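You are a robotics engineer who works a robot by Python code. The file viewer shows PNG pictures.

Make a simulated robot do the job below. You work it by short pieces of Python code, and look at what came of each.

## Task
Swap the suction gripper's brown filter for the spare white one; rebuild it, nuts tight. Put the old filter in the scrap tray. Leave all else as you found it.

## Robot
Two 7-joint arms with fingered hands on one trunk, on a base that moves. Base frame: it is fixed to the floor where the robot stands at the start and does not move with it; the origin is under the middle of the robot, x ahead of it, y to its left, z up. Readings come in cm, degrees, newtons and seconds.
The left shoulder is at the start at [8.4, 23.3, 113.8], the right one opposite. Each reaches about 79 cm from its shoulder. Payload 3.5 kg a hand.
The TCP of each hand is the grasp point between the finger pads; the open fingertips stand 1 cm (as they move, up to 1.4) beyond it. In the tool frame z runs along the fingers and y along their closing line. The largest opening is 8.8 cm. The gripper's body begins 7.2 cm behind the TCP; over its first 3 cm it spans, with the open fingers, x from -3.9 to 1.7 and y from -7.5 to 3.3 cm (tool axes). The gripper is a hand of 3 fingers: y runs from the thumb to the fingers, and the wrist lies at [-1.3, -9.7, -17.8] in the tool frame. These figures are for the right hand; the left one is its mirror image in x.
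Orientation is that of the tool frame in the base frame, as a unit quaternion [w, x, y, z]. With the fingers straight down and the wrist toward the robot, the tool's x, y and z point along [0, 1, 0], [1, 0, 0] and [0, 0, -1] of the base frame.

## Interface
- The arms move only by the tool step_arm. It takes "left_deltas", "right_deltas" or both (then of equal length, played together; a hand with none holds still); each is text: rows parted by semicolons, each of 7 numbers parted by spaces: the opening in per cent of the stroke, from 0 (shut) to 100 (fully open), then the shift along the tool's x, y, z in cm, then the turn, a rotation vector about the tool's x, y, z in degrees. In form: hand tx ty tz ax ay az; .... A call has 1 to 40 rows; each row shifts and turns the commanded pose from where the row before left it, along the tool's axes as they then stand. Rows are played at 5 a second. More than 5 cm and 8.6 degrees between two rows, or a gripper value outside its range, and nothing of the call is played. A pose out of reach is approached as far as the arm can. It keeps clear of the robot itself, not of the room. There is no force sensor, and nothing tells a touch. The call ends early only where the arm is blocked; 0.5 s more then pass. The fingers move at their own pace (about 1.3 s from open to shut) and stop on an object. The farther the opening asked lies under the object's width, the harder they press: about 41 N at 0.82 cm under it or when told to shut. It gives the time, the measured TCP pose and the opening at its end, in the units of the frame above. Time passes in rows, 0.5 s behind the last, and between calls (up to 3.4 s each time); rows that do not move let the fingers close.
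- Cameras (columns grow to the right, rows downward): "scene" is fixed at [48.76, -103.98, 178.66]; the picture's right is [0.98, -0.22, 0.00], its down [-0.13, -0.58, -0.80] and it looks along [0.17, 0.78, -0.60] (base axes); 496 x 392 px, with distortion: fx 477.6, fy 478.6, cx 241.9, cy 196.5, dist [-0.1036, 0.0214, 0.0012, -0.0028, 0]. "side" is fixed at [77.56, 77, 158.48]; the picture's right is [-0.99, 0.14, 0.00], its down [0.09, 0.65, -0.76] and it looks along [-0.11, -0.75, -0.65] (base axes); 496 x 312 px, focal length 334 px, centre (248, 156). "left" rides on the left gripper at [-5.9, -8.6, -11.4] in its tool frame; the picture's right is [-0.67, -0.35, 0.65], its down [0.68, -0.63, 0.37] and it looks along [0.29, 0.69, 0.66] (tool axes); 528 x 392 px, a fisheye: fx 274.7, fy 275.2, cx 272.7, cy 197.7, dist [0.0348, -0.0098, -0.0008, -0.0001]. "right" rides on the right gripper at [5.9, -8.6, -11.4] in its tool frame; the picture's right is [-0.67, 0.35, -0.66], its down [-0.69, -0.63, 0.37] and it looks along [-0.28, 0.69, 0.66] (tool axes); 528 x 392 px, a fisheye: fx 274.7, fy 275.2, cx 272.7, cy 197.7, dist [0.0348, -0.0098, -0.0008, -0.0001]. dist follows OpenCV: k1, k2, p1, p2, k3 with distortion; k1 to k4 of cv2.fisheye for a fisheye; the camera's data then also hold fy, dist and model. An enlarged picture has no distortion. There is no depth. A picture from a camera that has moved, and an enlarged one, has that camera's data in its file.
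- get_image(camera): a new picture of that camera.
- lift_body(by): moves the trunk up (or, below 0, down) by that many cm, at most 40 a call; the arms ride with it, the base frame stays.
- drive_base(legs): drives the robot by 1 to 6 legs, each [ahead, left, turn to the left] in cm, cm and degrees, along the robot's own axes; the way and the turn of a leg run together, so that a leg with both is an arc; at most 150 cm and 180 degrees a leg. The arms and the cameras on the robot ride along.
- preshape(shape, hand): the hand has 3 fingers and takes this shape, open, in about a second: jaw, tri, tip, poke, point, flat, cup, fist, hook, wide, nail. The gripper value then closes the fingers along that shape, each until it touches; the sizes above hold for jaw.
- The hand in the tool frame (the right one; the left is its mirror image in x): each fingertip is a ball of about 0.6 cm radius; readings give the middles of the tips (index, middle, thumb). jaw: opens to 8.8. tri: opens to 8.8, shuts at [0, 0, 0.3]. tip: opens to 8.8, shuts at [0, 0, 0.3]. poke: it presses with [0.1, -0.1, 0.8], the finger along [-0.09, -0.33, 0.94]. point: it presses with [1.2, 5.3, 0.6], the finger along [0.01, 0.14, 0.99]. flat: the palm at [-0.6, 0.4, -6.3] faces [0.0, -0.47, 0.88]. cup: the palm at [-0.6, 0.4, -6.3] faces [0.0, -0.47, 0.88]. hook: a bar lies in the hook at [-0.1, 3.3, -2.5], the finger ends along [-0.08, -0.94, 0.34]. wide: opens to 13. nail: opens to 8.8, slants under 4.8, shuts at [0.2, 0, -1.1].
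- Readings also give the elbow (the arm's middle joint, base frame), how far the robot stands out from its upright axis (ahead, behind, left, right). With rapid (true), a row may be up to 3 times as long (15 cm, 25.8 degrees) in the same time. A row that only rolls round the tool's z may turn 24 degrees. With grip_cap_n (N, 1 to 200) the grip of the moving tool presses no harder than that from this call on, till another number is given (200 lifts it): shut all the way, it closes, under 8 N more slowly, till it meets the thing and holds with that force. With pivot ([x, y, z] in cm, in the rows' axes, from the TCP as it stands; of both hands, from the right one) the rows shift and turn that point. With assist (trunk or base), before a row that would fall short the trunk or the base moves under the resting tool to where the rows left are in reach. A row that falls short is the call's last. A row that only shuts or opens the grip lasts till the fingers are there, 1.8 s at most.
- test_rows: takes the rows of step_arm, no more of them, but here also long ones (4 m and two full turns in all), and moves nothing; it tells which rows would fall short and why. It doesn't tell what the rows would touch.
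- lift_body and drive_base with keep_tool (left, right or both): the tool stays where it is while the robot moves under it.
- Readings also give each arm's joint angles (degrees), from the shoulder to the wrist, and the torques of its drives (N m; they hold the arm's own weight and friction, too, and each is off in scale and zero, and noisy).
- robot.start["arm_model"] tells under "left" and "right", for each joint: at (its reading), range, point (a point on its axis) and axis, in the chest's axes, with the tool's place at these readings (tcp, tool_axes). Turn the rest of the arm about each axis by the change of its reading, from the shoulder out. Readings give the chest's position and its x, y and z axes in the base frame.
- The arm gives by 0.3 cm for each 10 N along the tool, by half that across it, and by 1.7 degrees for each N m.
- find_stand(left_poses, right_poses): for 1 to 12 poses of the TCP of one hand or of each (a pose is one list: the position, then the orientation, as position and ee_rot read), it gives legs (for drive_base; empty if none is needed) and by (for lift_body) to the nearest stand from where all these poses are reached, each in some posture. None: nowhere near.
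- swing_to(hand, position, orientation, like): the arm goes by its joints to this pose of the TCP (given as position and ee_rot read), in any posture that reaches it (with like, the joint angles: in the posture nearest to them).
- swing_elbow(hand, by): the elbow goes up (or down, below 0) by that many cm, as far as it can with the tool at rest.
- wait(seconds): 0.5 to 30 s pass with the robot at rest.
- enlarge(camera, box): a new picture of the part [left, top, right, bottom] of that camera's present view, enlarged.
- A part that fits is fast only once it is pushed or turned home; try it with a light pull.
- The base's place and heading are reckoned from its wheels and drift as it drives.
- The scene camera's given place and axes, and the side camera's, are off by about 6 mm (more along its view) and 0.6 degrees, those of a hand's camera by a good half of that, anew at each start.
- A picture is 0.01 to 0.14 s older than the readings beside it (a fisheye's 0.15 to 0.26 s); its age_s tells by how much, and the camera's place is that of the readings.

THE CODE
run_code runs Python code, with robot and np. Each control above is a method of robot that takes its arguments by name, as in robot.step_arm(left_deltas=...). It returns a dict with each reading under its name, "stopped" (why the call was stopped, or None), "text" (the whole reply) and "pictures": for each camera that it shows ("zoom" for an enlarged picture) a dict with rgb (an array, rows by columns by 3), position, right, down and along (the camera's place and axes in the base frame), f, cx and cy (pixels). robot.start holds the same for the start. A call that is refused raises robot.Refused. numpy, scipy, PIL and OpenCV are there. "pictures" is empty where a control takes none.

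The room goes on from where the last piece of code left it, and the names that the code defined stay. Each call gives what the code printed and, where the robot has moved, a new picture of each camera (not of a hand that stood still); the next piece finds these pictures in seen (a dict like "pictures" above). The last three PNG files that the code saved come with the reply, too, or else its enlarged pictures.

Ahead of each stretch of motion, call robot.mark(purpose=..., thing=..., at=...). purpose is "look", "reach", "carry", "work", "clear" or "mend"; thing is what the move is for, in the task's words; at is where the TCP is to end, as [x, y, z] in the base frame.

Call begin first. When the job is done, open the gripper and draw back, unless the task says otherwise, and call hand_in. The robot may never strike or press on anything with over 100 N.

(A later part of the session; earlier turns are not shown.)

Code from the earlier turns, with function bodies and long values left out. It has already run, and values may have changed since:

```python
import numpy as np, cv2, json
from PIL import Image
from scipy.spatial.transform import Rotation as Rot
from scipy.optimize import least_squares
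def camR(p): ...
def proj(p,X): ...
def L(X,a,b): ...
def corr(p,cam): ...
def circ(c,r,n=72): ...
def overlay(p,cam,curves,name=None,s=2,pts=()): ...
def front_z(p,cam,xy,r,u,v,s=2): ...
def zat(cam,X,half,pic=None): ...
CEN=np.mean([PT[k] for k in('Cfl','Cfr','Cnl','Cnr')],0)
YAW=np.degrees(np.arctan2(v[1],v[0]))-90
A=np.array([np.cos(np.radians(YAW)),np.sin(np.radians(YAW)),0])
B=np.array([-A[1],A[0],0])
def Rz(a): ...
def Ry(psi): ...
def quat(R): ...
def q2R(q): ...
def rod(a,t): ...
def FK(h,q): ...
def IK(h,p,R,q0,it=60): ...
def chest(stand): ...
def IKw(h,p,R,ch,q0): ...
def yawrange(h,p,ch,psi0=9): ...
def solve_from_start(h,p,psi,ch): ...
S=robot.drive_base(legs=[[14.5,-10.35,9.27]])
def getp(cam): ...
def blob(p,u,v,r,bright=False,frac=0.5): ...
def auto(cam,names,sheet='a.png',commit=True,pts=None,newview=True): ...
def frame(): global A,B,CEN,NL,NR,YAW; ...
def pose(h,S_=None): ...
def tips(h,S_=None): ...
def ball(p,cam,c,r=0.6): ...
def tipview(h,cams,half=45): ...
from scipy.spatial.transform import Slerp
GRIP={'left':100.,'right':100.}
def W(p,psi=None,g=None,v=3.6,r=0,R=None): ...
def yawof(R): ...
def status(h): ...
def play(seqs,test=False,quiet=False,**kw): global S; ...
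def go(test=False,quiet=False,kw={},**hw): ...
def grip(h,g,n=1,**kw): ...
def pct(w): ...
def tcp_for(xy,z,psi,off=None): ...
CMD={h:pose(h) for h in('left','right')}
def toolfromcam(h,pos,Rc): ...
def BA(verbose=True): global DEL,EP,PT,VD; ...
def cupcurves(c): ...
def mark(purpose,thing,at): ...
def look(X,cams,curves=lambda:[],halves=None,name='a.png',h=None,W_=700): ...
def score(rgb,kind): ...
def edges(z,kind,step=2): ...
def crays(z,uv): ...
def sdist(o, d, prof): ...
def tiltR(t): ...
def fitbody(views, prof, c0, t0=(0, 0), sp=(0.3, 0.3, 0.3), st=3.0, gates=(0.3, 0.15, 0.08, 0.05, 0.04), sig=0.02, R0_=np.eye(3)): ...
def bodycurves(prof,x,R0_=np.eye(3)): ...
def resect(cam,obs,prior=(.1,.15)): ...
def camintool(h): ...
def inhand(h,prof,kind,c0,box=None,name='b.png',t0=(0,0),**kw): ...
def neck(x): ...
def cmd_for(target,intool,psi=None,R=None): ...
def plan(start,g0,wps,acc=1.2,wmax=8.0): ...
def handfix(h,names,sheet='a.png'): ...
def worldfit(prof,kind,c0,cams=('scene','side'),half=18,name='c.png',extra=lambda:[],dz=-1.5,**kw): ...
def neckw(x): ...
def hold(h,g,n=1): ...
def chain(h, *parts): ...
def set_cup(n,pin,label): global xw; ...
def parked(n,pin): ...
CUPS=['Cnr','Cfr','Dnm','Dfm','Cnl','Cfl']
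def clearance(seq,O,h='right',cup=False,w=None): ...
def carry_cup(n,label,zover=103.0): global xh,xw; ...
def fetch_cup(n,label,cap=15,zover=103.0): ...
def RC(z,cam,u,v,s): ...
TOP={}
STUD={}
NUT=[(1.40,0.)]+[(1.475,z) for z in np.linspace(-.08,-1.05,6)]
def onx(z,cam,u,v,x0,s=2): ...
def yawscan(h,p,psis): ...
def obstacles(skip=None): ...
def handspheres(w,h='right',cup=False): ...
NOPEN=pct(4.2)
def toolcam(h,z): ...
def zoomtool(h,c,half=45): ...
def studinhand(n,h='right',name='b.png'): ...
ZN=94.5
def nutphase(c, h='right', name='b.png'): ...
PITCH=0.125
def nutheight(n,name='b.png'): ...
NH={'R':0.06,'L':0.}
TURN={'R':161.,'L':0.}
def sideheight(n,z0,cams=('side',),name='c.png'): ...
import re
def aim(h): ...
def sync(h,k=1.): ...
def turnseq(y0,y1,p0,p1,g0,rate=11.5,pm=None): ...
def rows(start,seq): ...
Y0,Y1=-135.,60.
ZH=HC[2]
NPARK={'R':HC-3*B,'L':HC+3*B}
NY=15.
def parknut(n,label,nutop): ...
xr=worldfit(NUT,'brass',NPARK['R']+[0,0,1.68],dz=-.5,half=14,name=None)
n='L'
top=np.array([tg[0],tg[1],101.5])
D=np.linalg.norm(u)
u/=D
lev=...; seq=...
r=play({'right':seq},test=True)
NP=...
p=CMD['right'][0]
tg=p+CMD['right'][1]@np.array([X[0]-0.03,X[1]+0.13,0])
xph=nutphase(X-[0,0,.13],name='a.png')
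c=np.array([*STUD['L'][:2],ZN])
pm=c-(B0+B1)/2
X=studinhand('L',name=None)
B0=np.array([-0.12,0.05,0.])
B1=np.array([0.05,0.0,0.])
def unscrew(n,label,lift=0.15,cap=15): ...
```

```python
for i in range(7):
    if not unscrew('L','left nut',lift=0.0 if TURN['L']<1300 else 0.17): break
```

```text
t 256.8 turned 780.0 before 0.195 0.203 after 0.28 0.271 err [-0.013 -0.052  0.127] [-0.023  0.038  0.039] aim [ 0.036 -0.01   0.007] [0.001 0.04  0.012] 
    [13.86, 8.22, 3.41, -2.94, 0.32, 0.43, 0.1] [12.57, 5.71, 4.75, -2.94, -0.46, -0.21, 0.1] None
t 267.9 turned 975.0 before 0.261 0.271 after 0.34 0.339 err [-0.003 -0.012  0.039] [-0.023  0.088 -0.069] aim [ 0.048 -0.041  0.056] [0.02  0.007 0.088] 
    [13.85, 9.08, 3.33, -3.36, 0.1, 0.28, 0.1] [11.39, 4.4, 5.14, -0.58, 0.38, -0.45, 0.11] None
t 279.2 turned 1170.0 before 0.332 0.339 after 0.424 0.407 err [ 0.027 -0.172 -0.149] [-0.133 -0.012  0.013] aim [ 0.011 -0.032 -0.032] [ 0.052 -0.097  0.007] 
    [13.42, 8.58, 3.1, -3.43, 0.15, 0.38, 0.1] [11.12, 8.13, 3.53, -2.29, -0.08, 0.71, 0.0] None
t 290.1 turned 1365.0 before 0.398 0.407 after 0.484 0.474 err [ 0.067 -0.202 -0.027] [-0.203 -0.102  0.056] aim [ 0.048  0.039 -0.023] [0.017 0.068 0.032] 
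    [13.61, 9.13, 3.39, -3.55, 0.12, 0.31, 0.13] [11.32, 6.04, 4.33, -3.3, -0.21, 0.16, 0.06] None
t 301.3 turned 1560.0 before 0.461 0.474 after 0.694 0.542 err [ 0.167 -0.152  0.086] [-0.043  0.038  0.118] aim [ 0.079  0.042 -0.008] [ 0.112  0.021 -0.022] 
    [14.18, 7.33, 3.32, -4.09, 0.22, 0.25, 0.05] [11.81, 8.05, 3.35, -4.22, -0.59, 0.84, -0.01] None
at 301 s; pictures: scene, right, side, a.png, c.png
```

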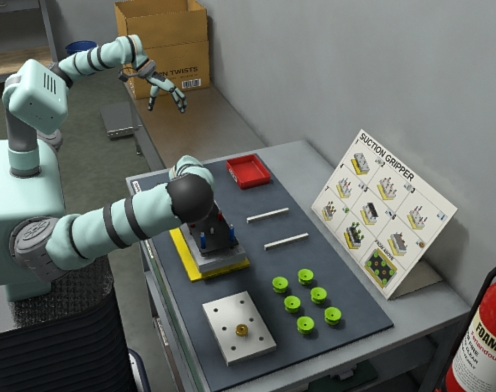

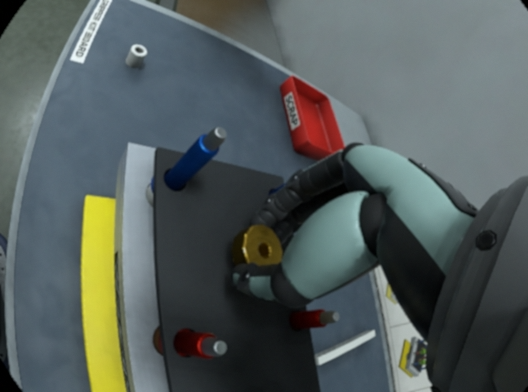

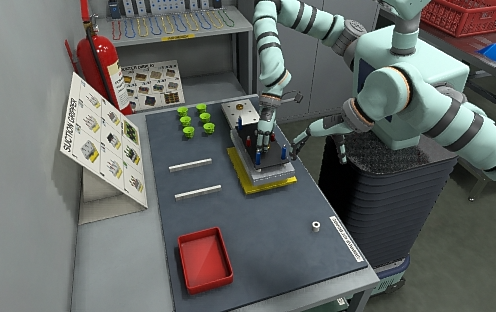

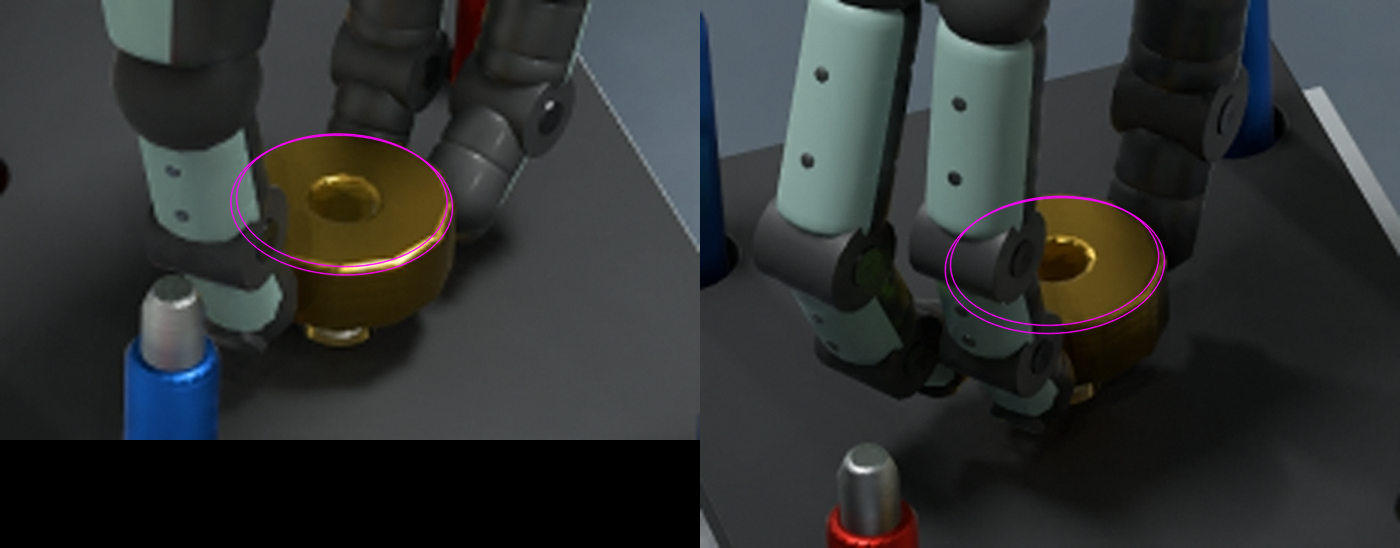

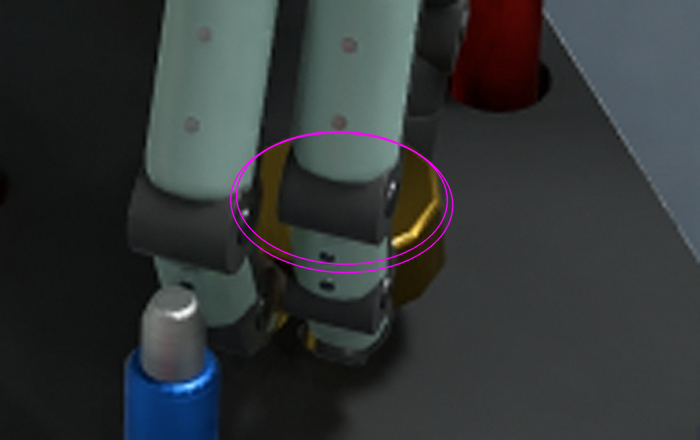

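```python
x=nutphase(np.array([0,-.15,-.2]))
z=zat('side',STUD['L']+[0,0,.3],14); overlay(z,'side',[circ([*STUD['L'][:2],95.35],1.45),circ([*STUD['L'][:2],94.3],1.45),circ([*STUD['L'][:2],93.05],.55)],'a.png',s=2)
z=zat('left',STUD['L']+[0,0,.3],44); overlay(z,'left',[circ([*STUD['L'][:2],95.35],1.45),circ([*STUD['L'][:2],93.05],.55)],'c.png',s=1.5)
status('right')
```

```text
nut in hand [-0.027 -0.128] r 1.363 phase in hand 27.2, in the room 3.1 score 203
right t 301.3 p [61.16  0.5  95.33] yaw 60.3 err [-0.043  0.038  0.118] [0.   0.   0.34] w 2.06 tips [[0.48, 1.57, 0.39], [-0.84, 1.69, 0.35], [-0.25, -1.81, 0.13]] 
   q [118.8, 47.7, -104.3, 113.5, -117.1, 39.7, -136.9] tau [11.81, 8.05, 3.35, -4.22, -0.59, 0.84, -0.01] chest z 112.24 stopped None
at 301 s; pictures: b.png, a.png, c.png
```

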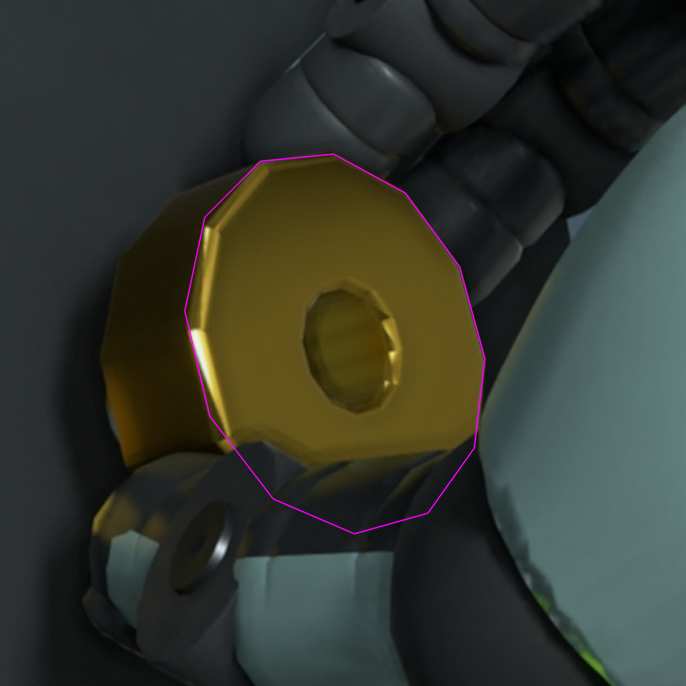

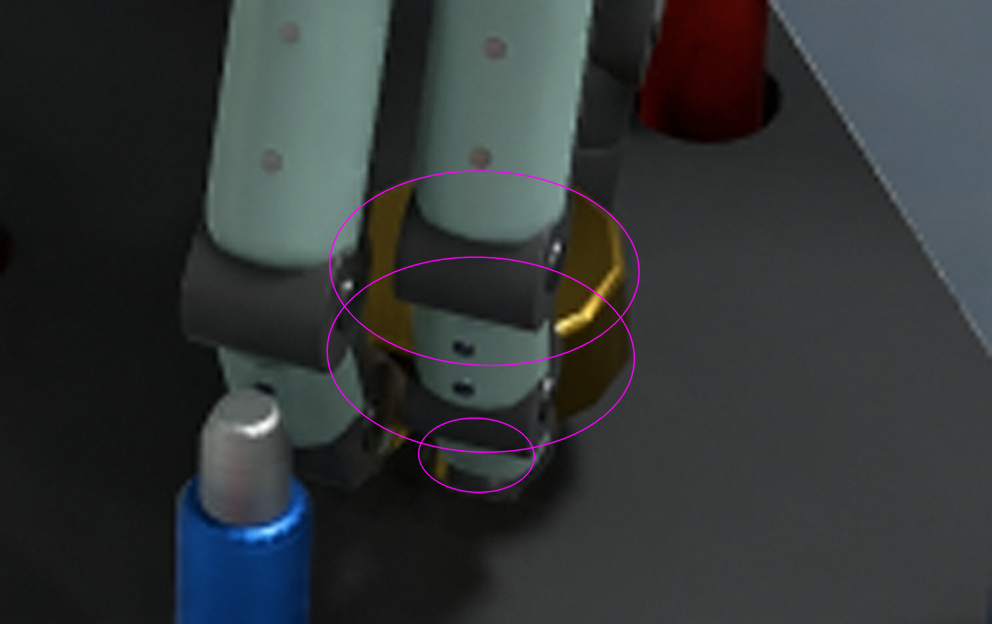

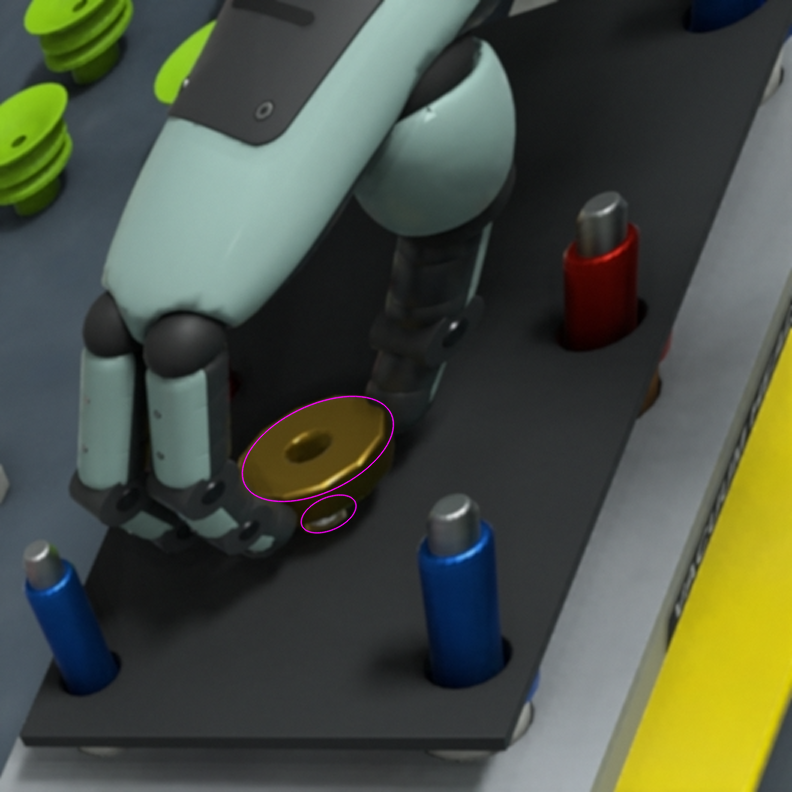

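```python
sync('right'); p=CMD['right'][0]; p1=p+CMD['right'][1]@[0.15,0,0]; mark('carry','left nut off its stud',p1+[0,0,1.3])
go(right=[W(p1+[0,0,.1],v=.15),W(p1+[0,0,1.3],v=.3)])
x=nutphase(np.array([0,-.15,-.2]))
z=zat('left',STUD['L']+[0,0,.8],44); overlay(z,'left',[circ([*STUD['L'][:2],93.05],.55)],'c.png',s=1.5)
xr=worldfit(NUT,'brass',[*STUD['L'][:2],96.7],cams=('side','left'),dz=-.5,half=14,st=8,name='a.png')
```

```text
right t 303.0 p [61.23  0.55 96.51] yaw 60.2 err [ 0.091 -0.013 -0.022] [-0.11  0.03  0.2 ] w 2.07 tips [[0.48, 1.57, 0.39], [-0.91, 1.71, 0.35], [-0.07, -1.8, 0.16]] 
   q [120.3, 48.2, -103.8, 113.5, -114.4, 40.6, -138.7] tau [11.45, 4.98, 4.67, -2.24, -0.16, -0.28, 0.14] chest z 112.24 stopped None
nut in hand [-0.102 -0.158] r 1.391 phase in hand 25.5, in the room 4.7 score 281
world [61.446  0.552 96.771] [1.13 4.22] [(65, 0.014, -0.001), (92, 0.014, -0.003)] sd [0.009 0.018 0.014] [0.64 0.68]
at 303 s; pictures: scene, right, side, b.png, c.png, a.png
```

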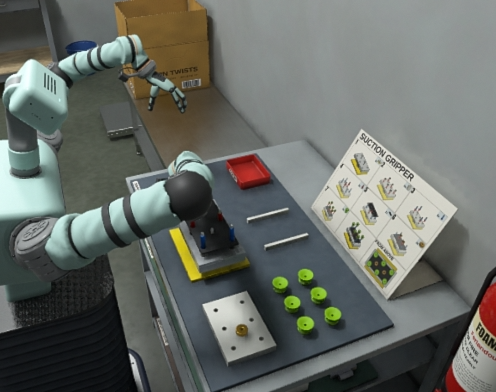

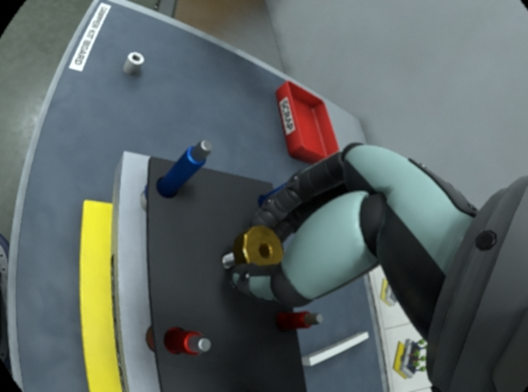

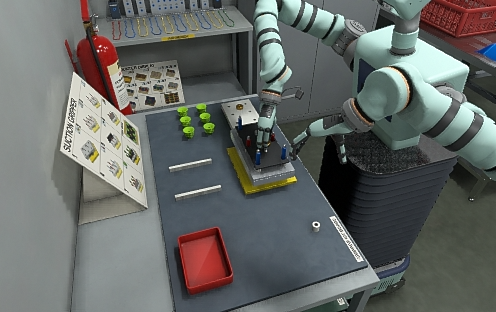

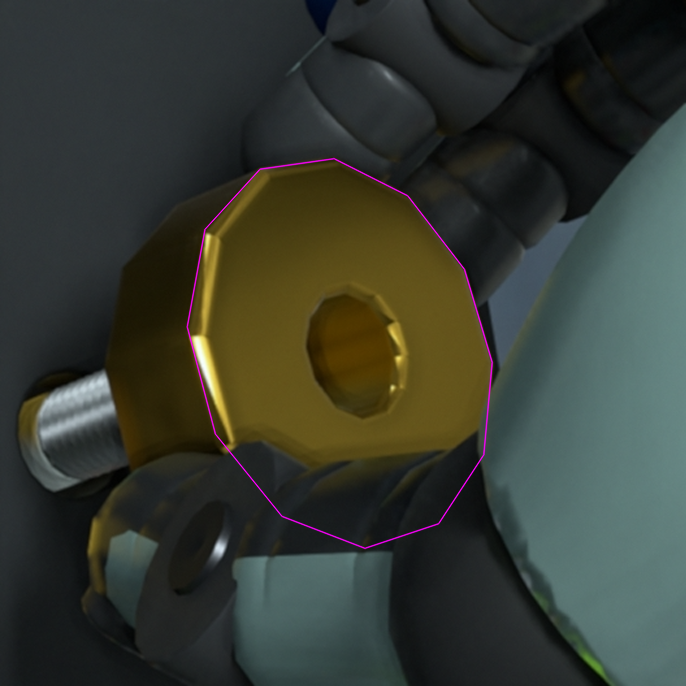

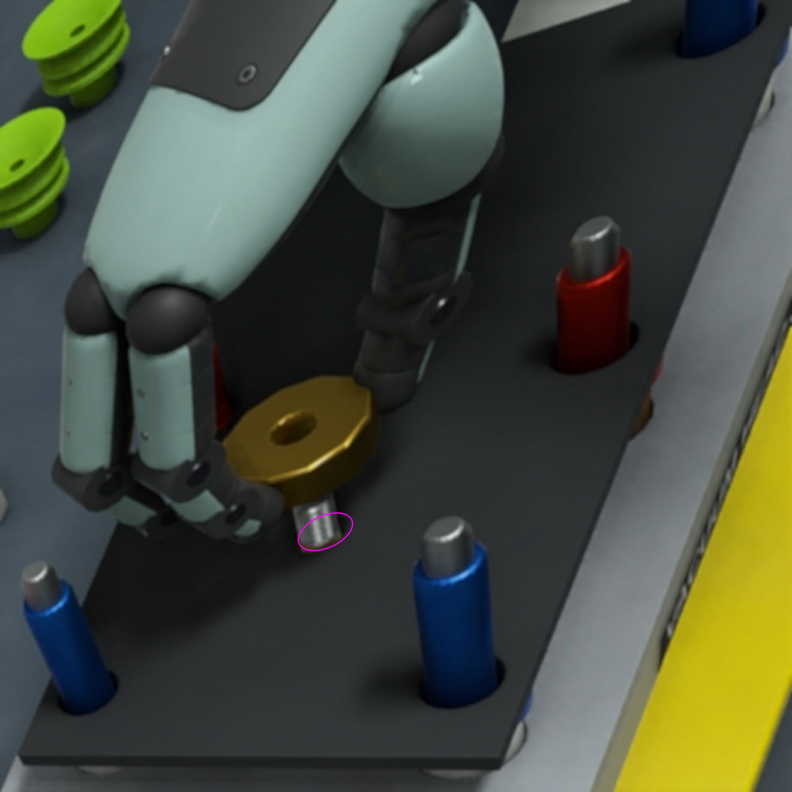

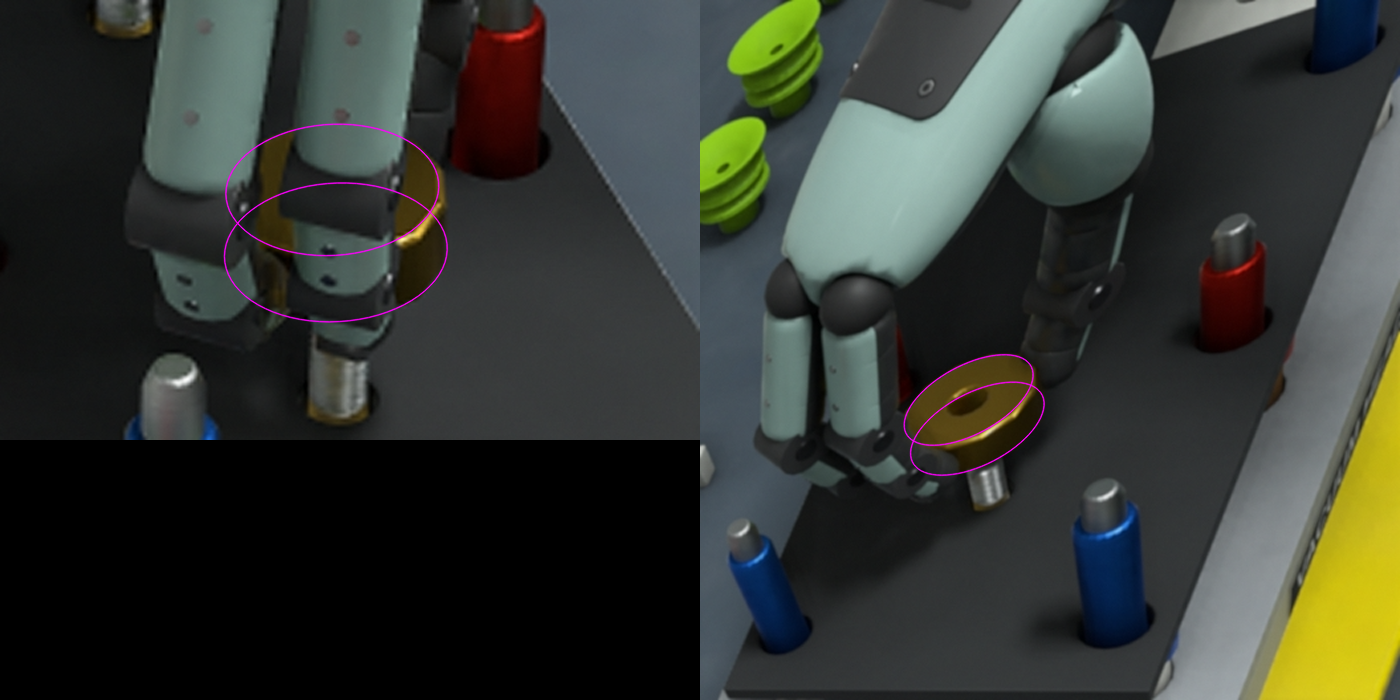

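```python
def parknut(n,label,nutop):
    p=CMD['right'][0]; below=p[2]-(nutop-1.65); tg=NPARK[n]+[0,0,below+0.03]-[-0.1,-0.1,0]; top=np.array([p[0],p[1],101.]); u=(tg-top)*[1,1,0]; D=np.linalg.norm(u); u/=D
    for lev in np.arange(5,D-4,1.):
        seq=plan(CMD['right'],0,[W(top,r=(2.5,2.5)),W(top+u*lev,60+(NY-60)*lev/D,r=(3,5)),W(tg+[0,0,5],NY,r=(6,2.5)),W(tg+[0,0,.8],v=1.6),W(tg,v=.4)]); c=clearance(seq[2:],obstacles(),w=2.7)
        if c[0]>1.2: break
    print('clearance',c,lev,'below',below); assert c[0]>.8
    mark('carry',label+' to the holder block',tg); play({'right':seq})
parknut('L','left nut',96.70)
xr=worldfit(NUT,'brass',NPARK['L']+[0,0,1.68],dz=-.5,half=14,st=8); print('top over block',xr[2]-ZH)
z1=zat('scene',CEN-[0,0,7],46); z2=zat('side',CEN-[0,0,7],44)
def rect(c,a,b,z): return np.array([[*(c+sa*a*A+sb*b*B)[:2],z] for sa,sb in((1,1),(1,-1),(-1,-1),(-1,1),(1,1))])
overlay(z1,'scene',[rect(CEN,5.2,10.9,93.05)]+[circ([*PT[n][:2],93.05],.75) for n in CUPS],'a.png',s=2.2); overlay(z2,'side',[rect(CEN,5.2,10.9,93.05)]+[circ([*PT[n][:2],93.05],.75) for n in CUPS],'b.png',s=2.2)
for k in('Qnl','Qfl','Qnr','Qfr'): print(k,(PT[k]-CEN)@A,(PT[k]-CEN)@B,PT[k][2])
for k in PT:
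    if k[0]=='R': print(k,round((PT[k]-CEN)@A,2),round((PT[k]-CEN)@B,2),PT[k][2].round(2))
```

```text
clearance (1.44, 'Cnr barb', 3, 2) 13.0 below 1.4819999999999993
right t 306.9 p [ 63.89 -30.6   86.84] yaw 15.3 err [ 0.046 -0.164  0.197] [-0.02  0.16  0.27] w 2.11 tips [[0.54, 1.63, 0.33], [-0.91, 1.71, 0.35], [0.16, -1.82, 0.28]] 
   q [103.2, 91.8, -118.7, 132.2, -156.5, 48.5, -108.4] tau [8.17, 3.14, 4.13, 1.01, -0.2, -0.01, 0.13] chest z 112.06 stopped None
world [ 63.909 -30.762  86.883] [1.62 3.09] [(198, 0.014, -0.014), (121, 0.012, -0.003)] sd [0.011 0.008 0.006] [0.36 0.72]
top over block 1.7514718500335675
Qnl -5.170717116853309 10.930024797171686 93.05079935077946
Qfl 5.135127727502169 10.838445013826316 93.04689246381888
Qnr -5.198252388126389 -10.97384536713858 93.04812964750587
Qfr 5.143208104229223 -10.969971387663874 93.04686752245351
R1fl 28.94 6.97 84.67
R1fr 28.95 6.01 84.67
R1nl 15.01 6.98 84.67
R1nr 14.98 6.03 84.67
R2fl 28.92 -6.07 84.67
R2fr 28.92 -6.99 84.67
R2nl 14.98 -6.03 84.67
R2nr 14.99 -6.96 84.67
at 307 s; pictures: scene, right, side, c.png, a.png, b.png
```

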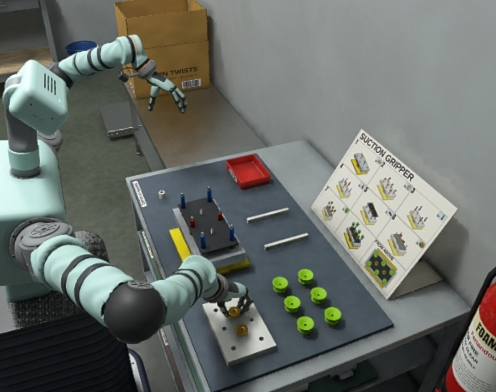

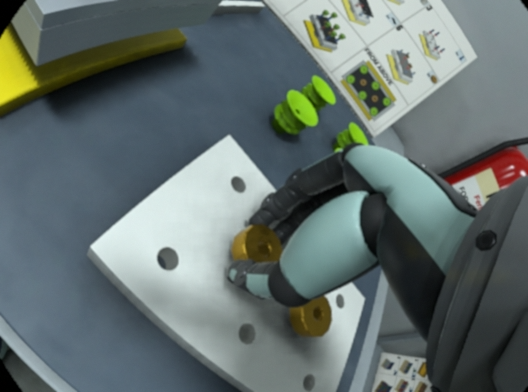

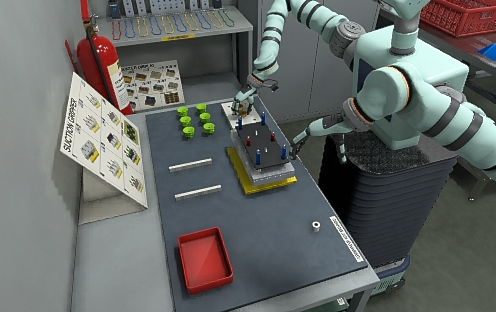

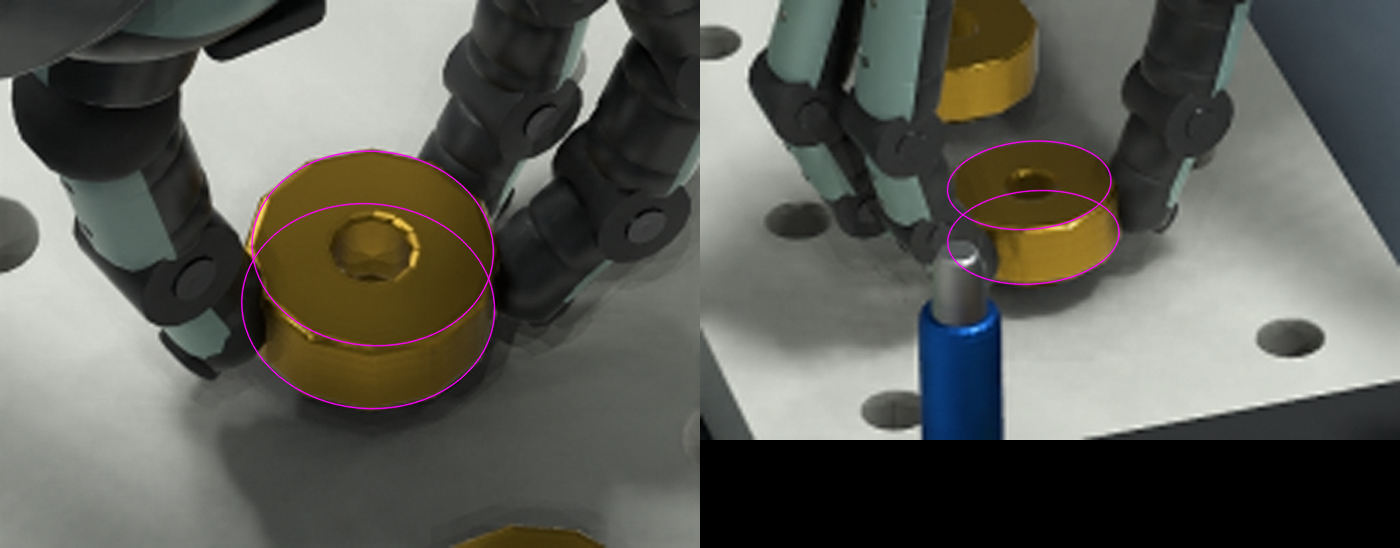

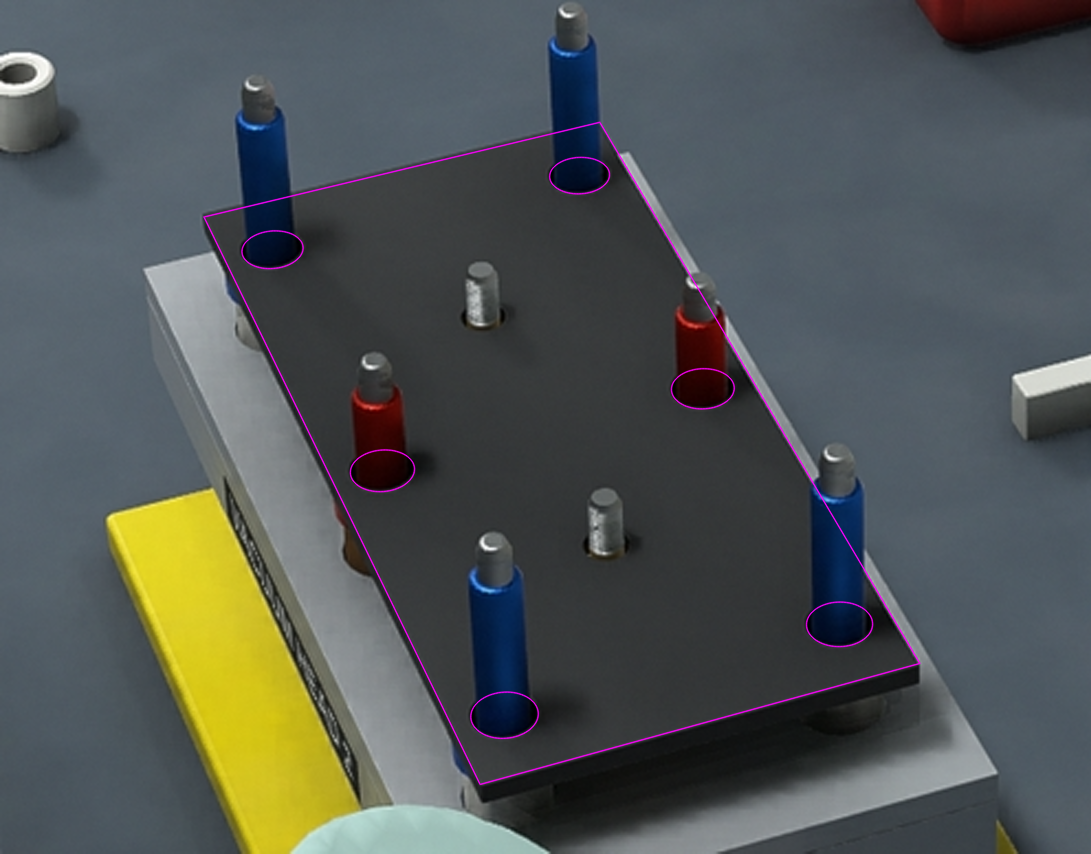

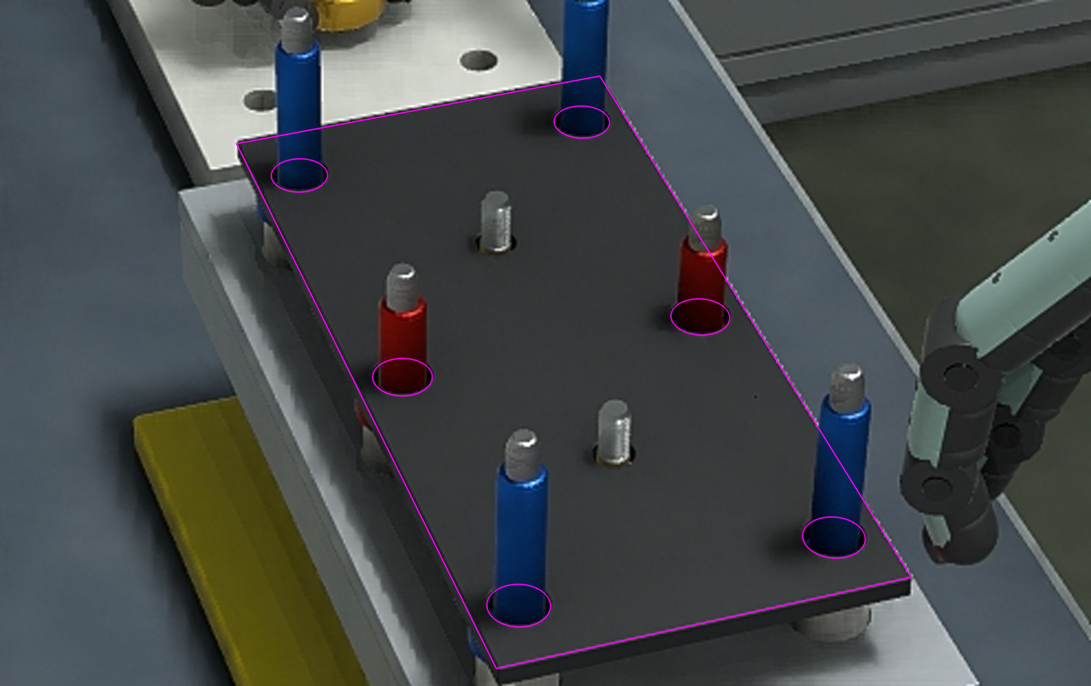

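```python
mark('clear','parked left nut',CMD['right'][0])
S=robot.preshape(shape='wide',hand='right'); GRIP['right']=100.; status('right'); print(S['right_shape'])
NP['L']=worldfit(NUT,'brass',xr[:3],dz=-.5,half=14,name=None); NP['R']=worldfit(NUT,'brass',[64.57,-36.25,86.78],dz=-.5,half=14,name=None)
def toolgrid(h,x0=0):
    p,R=pose(h); return [(p+np.array([[x0,y,1],[x0,y,-9]])@R.T,(255,0,255) if y else (255,255,0)) for y in range(-8,9,2)]+[(p+np.array([[x0,-8,z],[x0,8,z]])@R.T,(255,0,255) if z else (255,255,0)) for z in range(-8,1,2)]
p=pose('right')[0]
z3=zat('scene',p+[0,0,4],44); overlay(z3,'scene',toolgrid('right'),'a.png',s=2.2)
z4=zat('side',p+[0,0,4],32); overlay(z4,'side',toolgrid('right'),'b.png',s=2.2)
z5=zat('side',pose('left')[0]+[0,0,4],52); overlay(z5,'side',toolgrid('left'),'c.png',s=2.2)
```

```text
right t 307.8 p [ 63.93 -30.74  86.69] yaw 15.3 err [ 0.086 -0.304  0.047] [-0.02  0.16  0.27] w 12.65 tips [[0.46, 6.55, -0.91], [-0.97, 6.57, -0.78], [-0.09, -6.93, -0.96]] 
   q [103.1, 91.8, -118.8, 132.2, -156.6, 48.4, -108.3] tau [7.56, 2.59, 3.88, 0.54, -0.18, -0.04, 0.12] chest z 112.06 stopped None
wide
world [ 64.02  -30.809  86.721] [0.31 0.97] [(209, 0.016, -0.012), (143, 0.014, -0.006)] sd [0.01  0.008 0.006] [0.4  0.75]
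world [ 64.537 -36.273  86.73 ] [-0.11 -0.88] [(216, 0.014, -0.014), (115, 0.016, -0.005)] sd [0.01  0.008 0.007] [0.45 0.77]
at 308 s; pictures: scene, right, side, a.png, b.png, c.png
```

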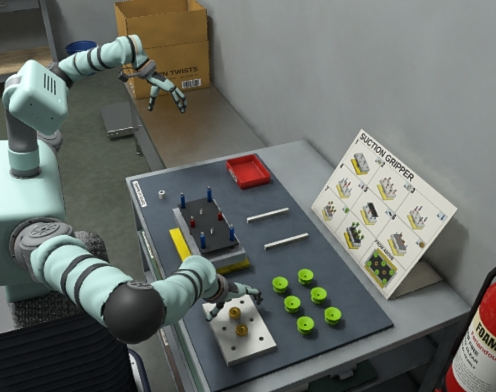

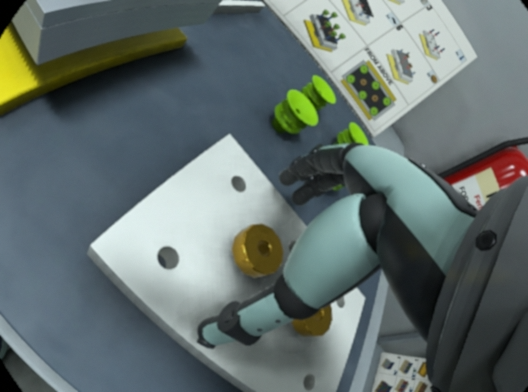

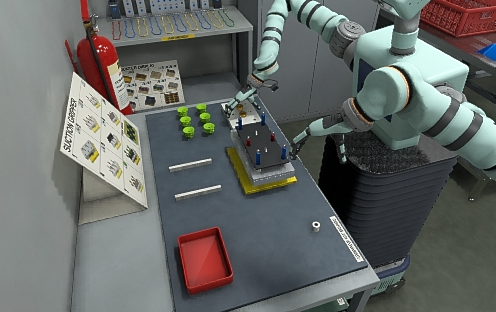

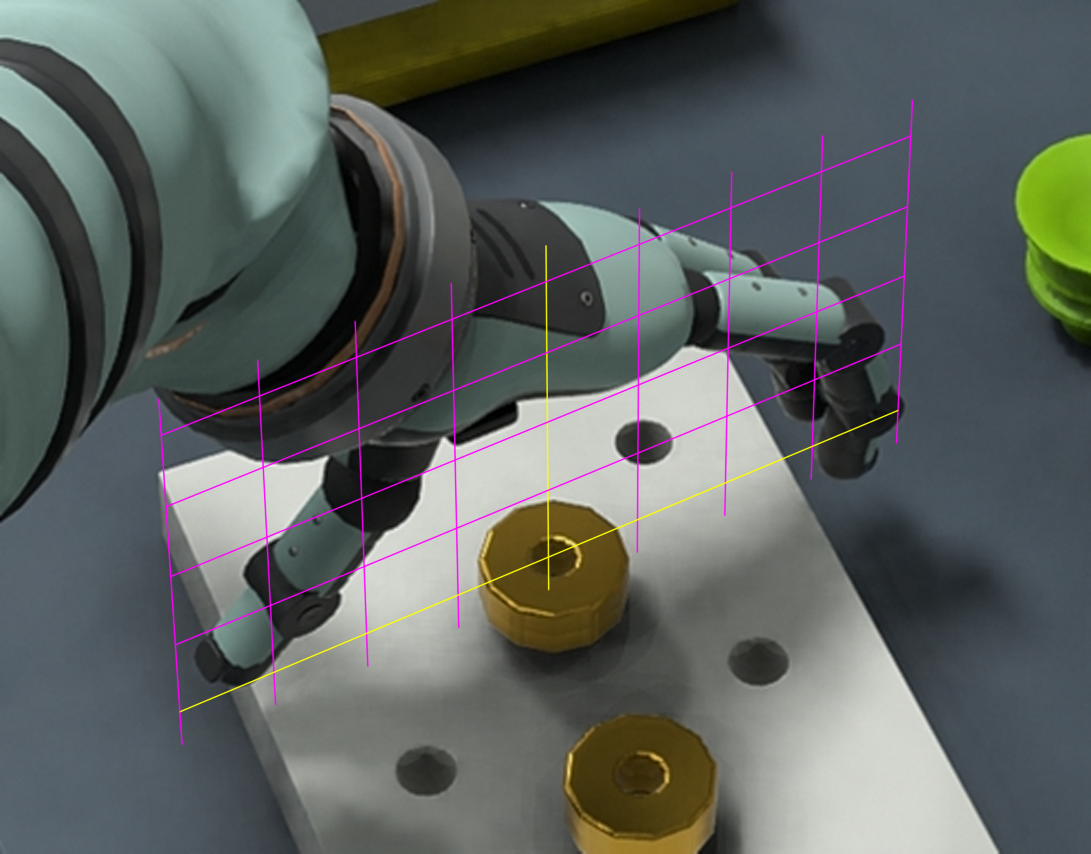

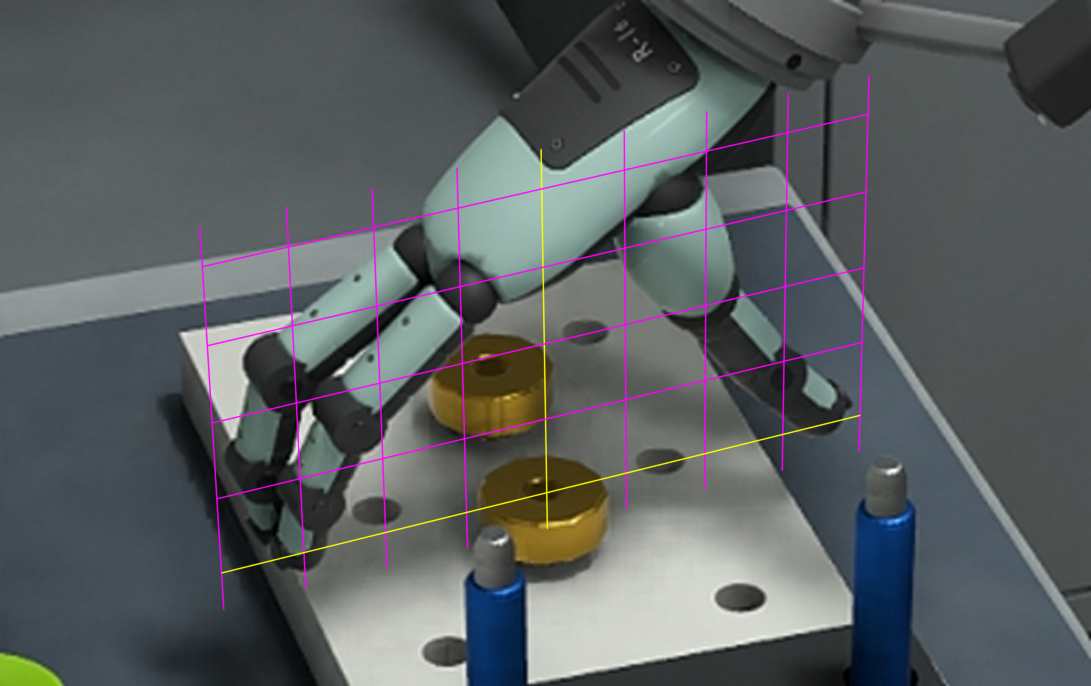

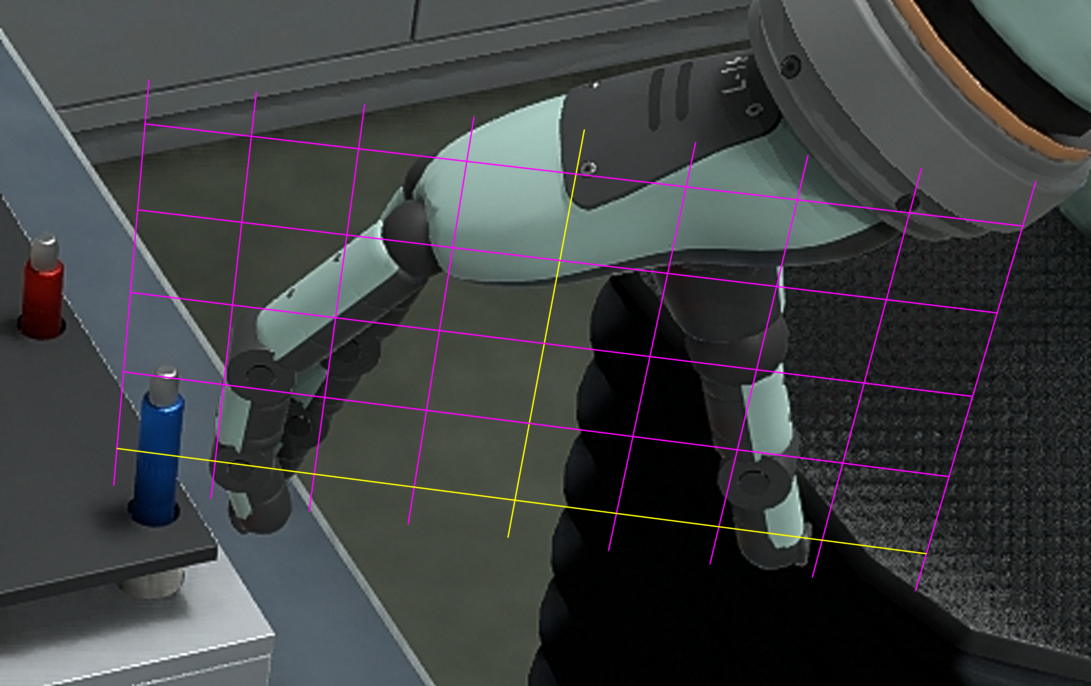

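```python
t=robot.test_rows(right_deltas='100 0 0 0 0 0 0')['text']; T_=np.array(json.loads(re.search(r'right fingertips[^:]*: (\[\[.*?\]\])',t).group(1))); print((T_-CMD['right'][0])@CMD['right'][1])
pr,Rr=pose('right')
print('idx PIP',onx(z4,'side',358,428,1.7,2.2),'DIP',onx(z4,'side',322,508,1.3,2.2),'mid PIP',onx(z3,'scene',862,343,-2.1,2.2),onx(z4,'side',283,385,-.85,2.2),'DIP',onx(z3,'scene',882,417,-1.75,2.2))
print('thumb IP',onx(z4,'side',788,378,.7,2.2),onx(z3,'scene',313,612,-.7,2.2),'MCP',onx(z3,'scene',372,485,0,2.2),'tip',onx(z3,'scene',235,650,0,2.2),onx(z4,'side',818,405,0,2.2))
def Rplate(lean=11,pitch=2,yaw=None):
    return Rot.from_rotvec(np.radians(-lean)*A).as_matrix()@Rot.from_rotvec(np.radians(pitch)*B).as_matrix()@Ry(YAW if yaw is None else yaw)
RP=Rplate(); print('tool axes in A,B,z\n',np.stack([A,B,[0,0,1]])@RP)
def segdist(a,b,X):
    t=np.clip((X-a)@(b-a)/((b-a)@(b-a)),0,1); return np.linalg.norm(a+t*(b-a)-X)
def armcheck(h,poses):
    ch=(np.array(S['chest position']),np.array(S['chest axes']).T); q=np.array(S[h+'_joint angles']); p0,R0_=pose(h)
    for p,R in poses:
        sl=Slerp([0,1],Rot.from_matrix([R0_,R]))
        for s in np.linspace(0,1,10): q,e=IKw(h,p0+(p-p0)*s,sl(s).as_matrix(),ch,q)
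        p0,R0_=p,R; P=ch[0]+FK(h,q)[2]@ch[1].T
        print(p.round(1),q.round(0),round(e,2),'elbow',P[3].round(0),'wrist',P[5].round(0),'forearm axis to barbs',min((round(segdist(P[3],P[5],TOP[n]),1),n) for n in TOP))
g0=CEN*[1,1,0]-0.6*A+1.0*B+[0,0,92.2]
armcheck('right',[(g0+[0,0,8],RP),(g0,RP),(g0+[0,0,7],RP),(g0+21*A+[0,0,7],RP),(g0+21*A-[0,0,7.9],RP)])
```

```text
[[ 0.418  6.692 -0.957]
 [-1.037  6.716 -0.757]
 [-0.203 -6.83  -1.057]]
idx PIP [ 1.7   5.18 -4.12] DIP [ 1.3   5.97 -1.98] mid PIP [-2.1   5.79 -5.29] [-0.85  5.98 -3.96] DIP [-1.75  6.54 -2.38]
thumb IP [ 0.7  -5.79 -1.99] [-0.7  -5.42 -2.22] MCP [ 0.   -3.77 -4.24] tip [ 0.   -6.78 -1.12] [-0.   -6.91 -0.56]
tool axes in A,B,z
 [[ 0.     0.999 -0.035]
 [ 0.982 -0.007 -0.191]
 [-0.191 -0.034 -0.981]]
[ 61.2  -3.1 100.2] [ 129.   38. -101.  112. -127.   92. -110.] 0.0 elbow [ 53. -29. 130.] wrist [ 52.  -2. 118.] forearm axis to barbs (np.float64(21.6), 'Cnl')
[61.2 -3.1 92.2] [ 121.   33. -105.  112. -137.   89. -100.] 0.01 elbow [ 55. -27. 125.] wrist [ 52.  -2. 110.] forearm axis to barbs (np.float64(14.5), 'Cnl')
[61.2 -3.1 99.2] [ 128.   38. -101.  112. -128.   91. -108.] 0.01 elbow [ 53. -29. 129.] wrist [ 52.  -2. 117.] forearm axis to barbs (np.float64(20.7), 'Cnl')
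[82.   0.3 99.2] [ 116.   21. -101.   51. -118.   78. -147.] 0.01 elbow [ 55. -21. 121.] wrist [ 73.   1. 117.] forearm axis to barbs (np.float64(20.9), 'Cfr')
[82.   0.3 84.3] [ 101.   13. -104.   45. -124.   66. -136.] 0.0 elbow [ 55. -20. 112.] wrist [ 73.   1. 102.] forearm axis to barbs (np.float64(8.4), 'Dfm')
at 308 s; pictures: scene, side
```

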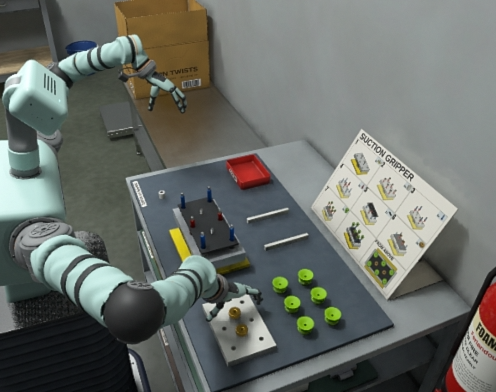

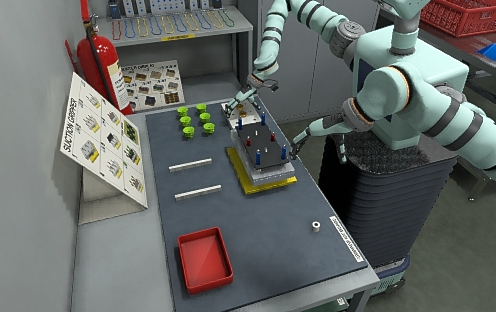

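```python
def stemprof(n,z0=92.6):
    zt=PT[n][2]-2.85; return [(.53,zt)]+[(.6,z) for z in np.linspace(zt-.08,z0,30)]
def resect_edges(h,names,name='a.png',z0=92.6,prior=(.15,.2),extra=()):
    pic=getp(h); p,R=pose(h); o_t,R_t=camintool(h); p0=0.5*(p+toolfromcam(h,pic['position'],camR(pic))[0]); D=[]; Z=[]
    def camof(v): Rw=Rot.from_rotvec(v[3:]).as_matrix()@R; return p0+v[:3]+Rw@o_t,Rw@R_t,Rw
    items=[(n,'red' if n[0]=='D' else 'blue',np.array([*TOP[n][:2],0]),stemprof(n,z0),np.array([*TOP[n][:2],PT[n][2]-4.])) for n in names]+list(extra)
    for n,kind,c,prof,X in items:
        u,v=proj(corr(pic,h),X)[0]
        if not(10<u<518 and 10<v<382): continue
        try: z=zat(h,X,44,pic)
        except robot.Refused: continue
        uv,_=edges(z,kind)
        if len(uv)>15: D.append((n,c,prof,crays(z,uv))); Z.append(z)
    def res(v):
        o,Rc,_=camof(v); return [sdist(o-c,d@Rc.T,prof) for n,c,prof,d in D]
    v=np.zeros(6)
    for g in(.45,.25,.12,.06,.04):
        keep=[np.abs(r)<g for r in res(v)]
        def f(v):
            rr=[r[k]/g*2 for r,k in zip(res(v),keep)]
            return np.concatenate([np.sign(a)*np.sqrt(np.log1p(a*a))*g/2/.025*np.sqrt(min(1,10/max(len(a),1))) for a in rr]+[v[:3]/prior[0],v[3:]/np.radians(prior[1])])
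        s=least_squares(f,v,x_scale=[1,1,1,.05,.05,.05]); v=s.x
    o,Rc,Rw=camof(v); tiles=[]
    for (n,c,prof,d),z in zip(D,Z):
        q=dict(z,position=o,right=Rc[:,0],down=Rc[:,1],along=Rc[:,2]); im=z['rgb'].copy()
        for r_,z_ in (prof[0],prof[len(prof)//2],prof[-1]): cv2.polylines(im,[np.round(proj(q,circ(c+[0,0,z_],r_))*16).astype(np.int32)],False,(255,255,0),2,cv2.LINE_AA,4)
        tiles.append(cv2.resize(im,(260,260),interpolation=cv2.INTER_AREA))
    if name and tiles: Image.fromarray(np.hstack(tiles)).save(name)
    print([(n,int((np.abs(r)<.04).sum()),len(r)) for (n,*_),r in zip(D,res(v))],'sd',np.sqrt(np.diag(np.linalg.inv(s.jac.T@s.jac)))[:3])
    print('real',p0+v[:3],'real-cmd',p0+v[:3]-CMD[h][0],np.degrees(Rot.from_matrix(Rw@CMD[h][1].T).as_rotvec()).round(2)); return p0+v[:3],Rw
def abz(X): X=np.atleast_2d(X); return np.c_[(X-CEN)@A,(X-CEN)@B,X[:,2]].round(2)
G0=CEN*[1,1,0]-0.5*A+1.0*B+[0,0,92.28]
sync('right'); p=CMD['right'][0]; tg=G0+[0,0,2.2]-[0.05,-0.1,0]; top=tg+[0,0,6.5]; u=(p-top)*[1,1,0]; D=np.linalg.norm(u); u/=D
w=[W(p+[0,0,9],r=(5,4)),W(top+u*16,r=(4,5)),W(top,R=RP,r=(4,3)),W(tg,v=1.4)]
r=go(test=True,right=w)
if 'every row' in r['text']:
    mark('reach','black plate',tg); go(right=w)
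    tp=resect_edges('right',CUPS); print(abz(tp[0]+np.array(S['right_fingertips'])@tp[1].T))
    look(G0+[0,0,3],['scene','side'],h='right',name='c.png',halves=dict(scene=44,side=34))
```

```text
17 rows: every row is in reach
right fingertips at the last pose, as now bent (base frame): [[67.6, -1.1, 95.0], [67.9, -2.6, 95.1], [54.4, -3.9, 95.6]]
right t 312.3 p [61.37 -2.82 94.25] yaw 9.1 err [ 0.092  0.146 -0.23 ] [-0.33  0.11  0.21] w 12.95 tips [[0.46, 6.94, -1.14], [-0.88, 7.1, -1.11], [0.1, -7.08, -1.34]] 
   q [127.7, 33.3, -108.0, 112.7, -129.6, 84.5, -99.1] tau [10.91, 6.26, 3.81, -2.65, -0.27, 0.11, 0.14] chest z 111.98 stopped None
[('Cnr', 254, 345), ('Cfr', 63, 140), ('Dnm', 83, 254), ('Dfm', 168, 276), ('Cnl', 250, 530), ('Cfl', 264, 394)] sd [0.009 0.006 0.024]
real [61.296 -3.043 94.25 ] real-cmd [ 0.019 -0.077 -0.23 ] [-0.23  0.12  0.17]
[[ 6.45  1.67 95.02]
 [ 6.61  0.35 95.25]
 [-7.55  1.41 95.81]]
at 312 s; pictures: scene, right, side, a.png, c.png
```

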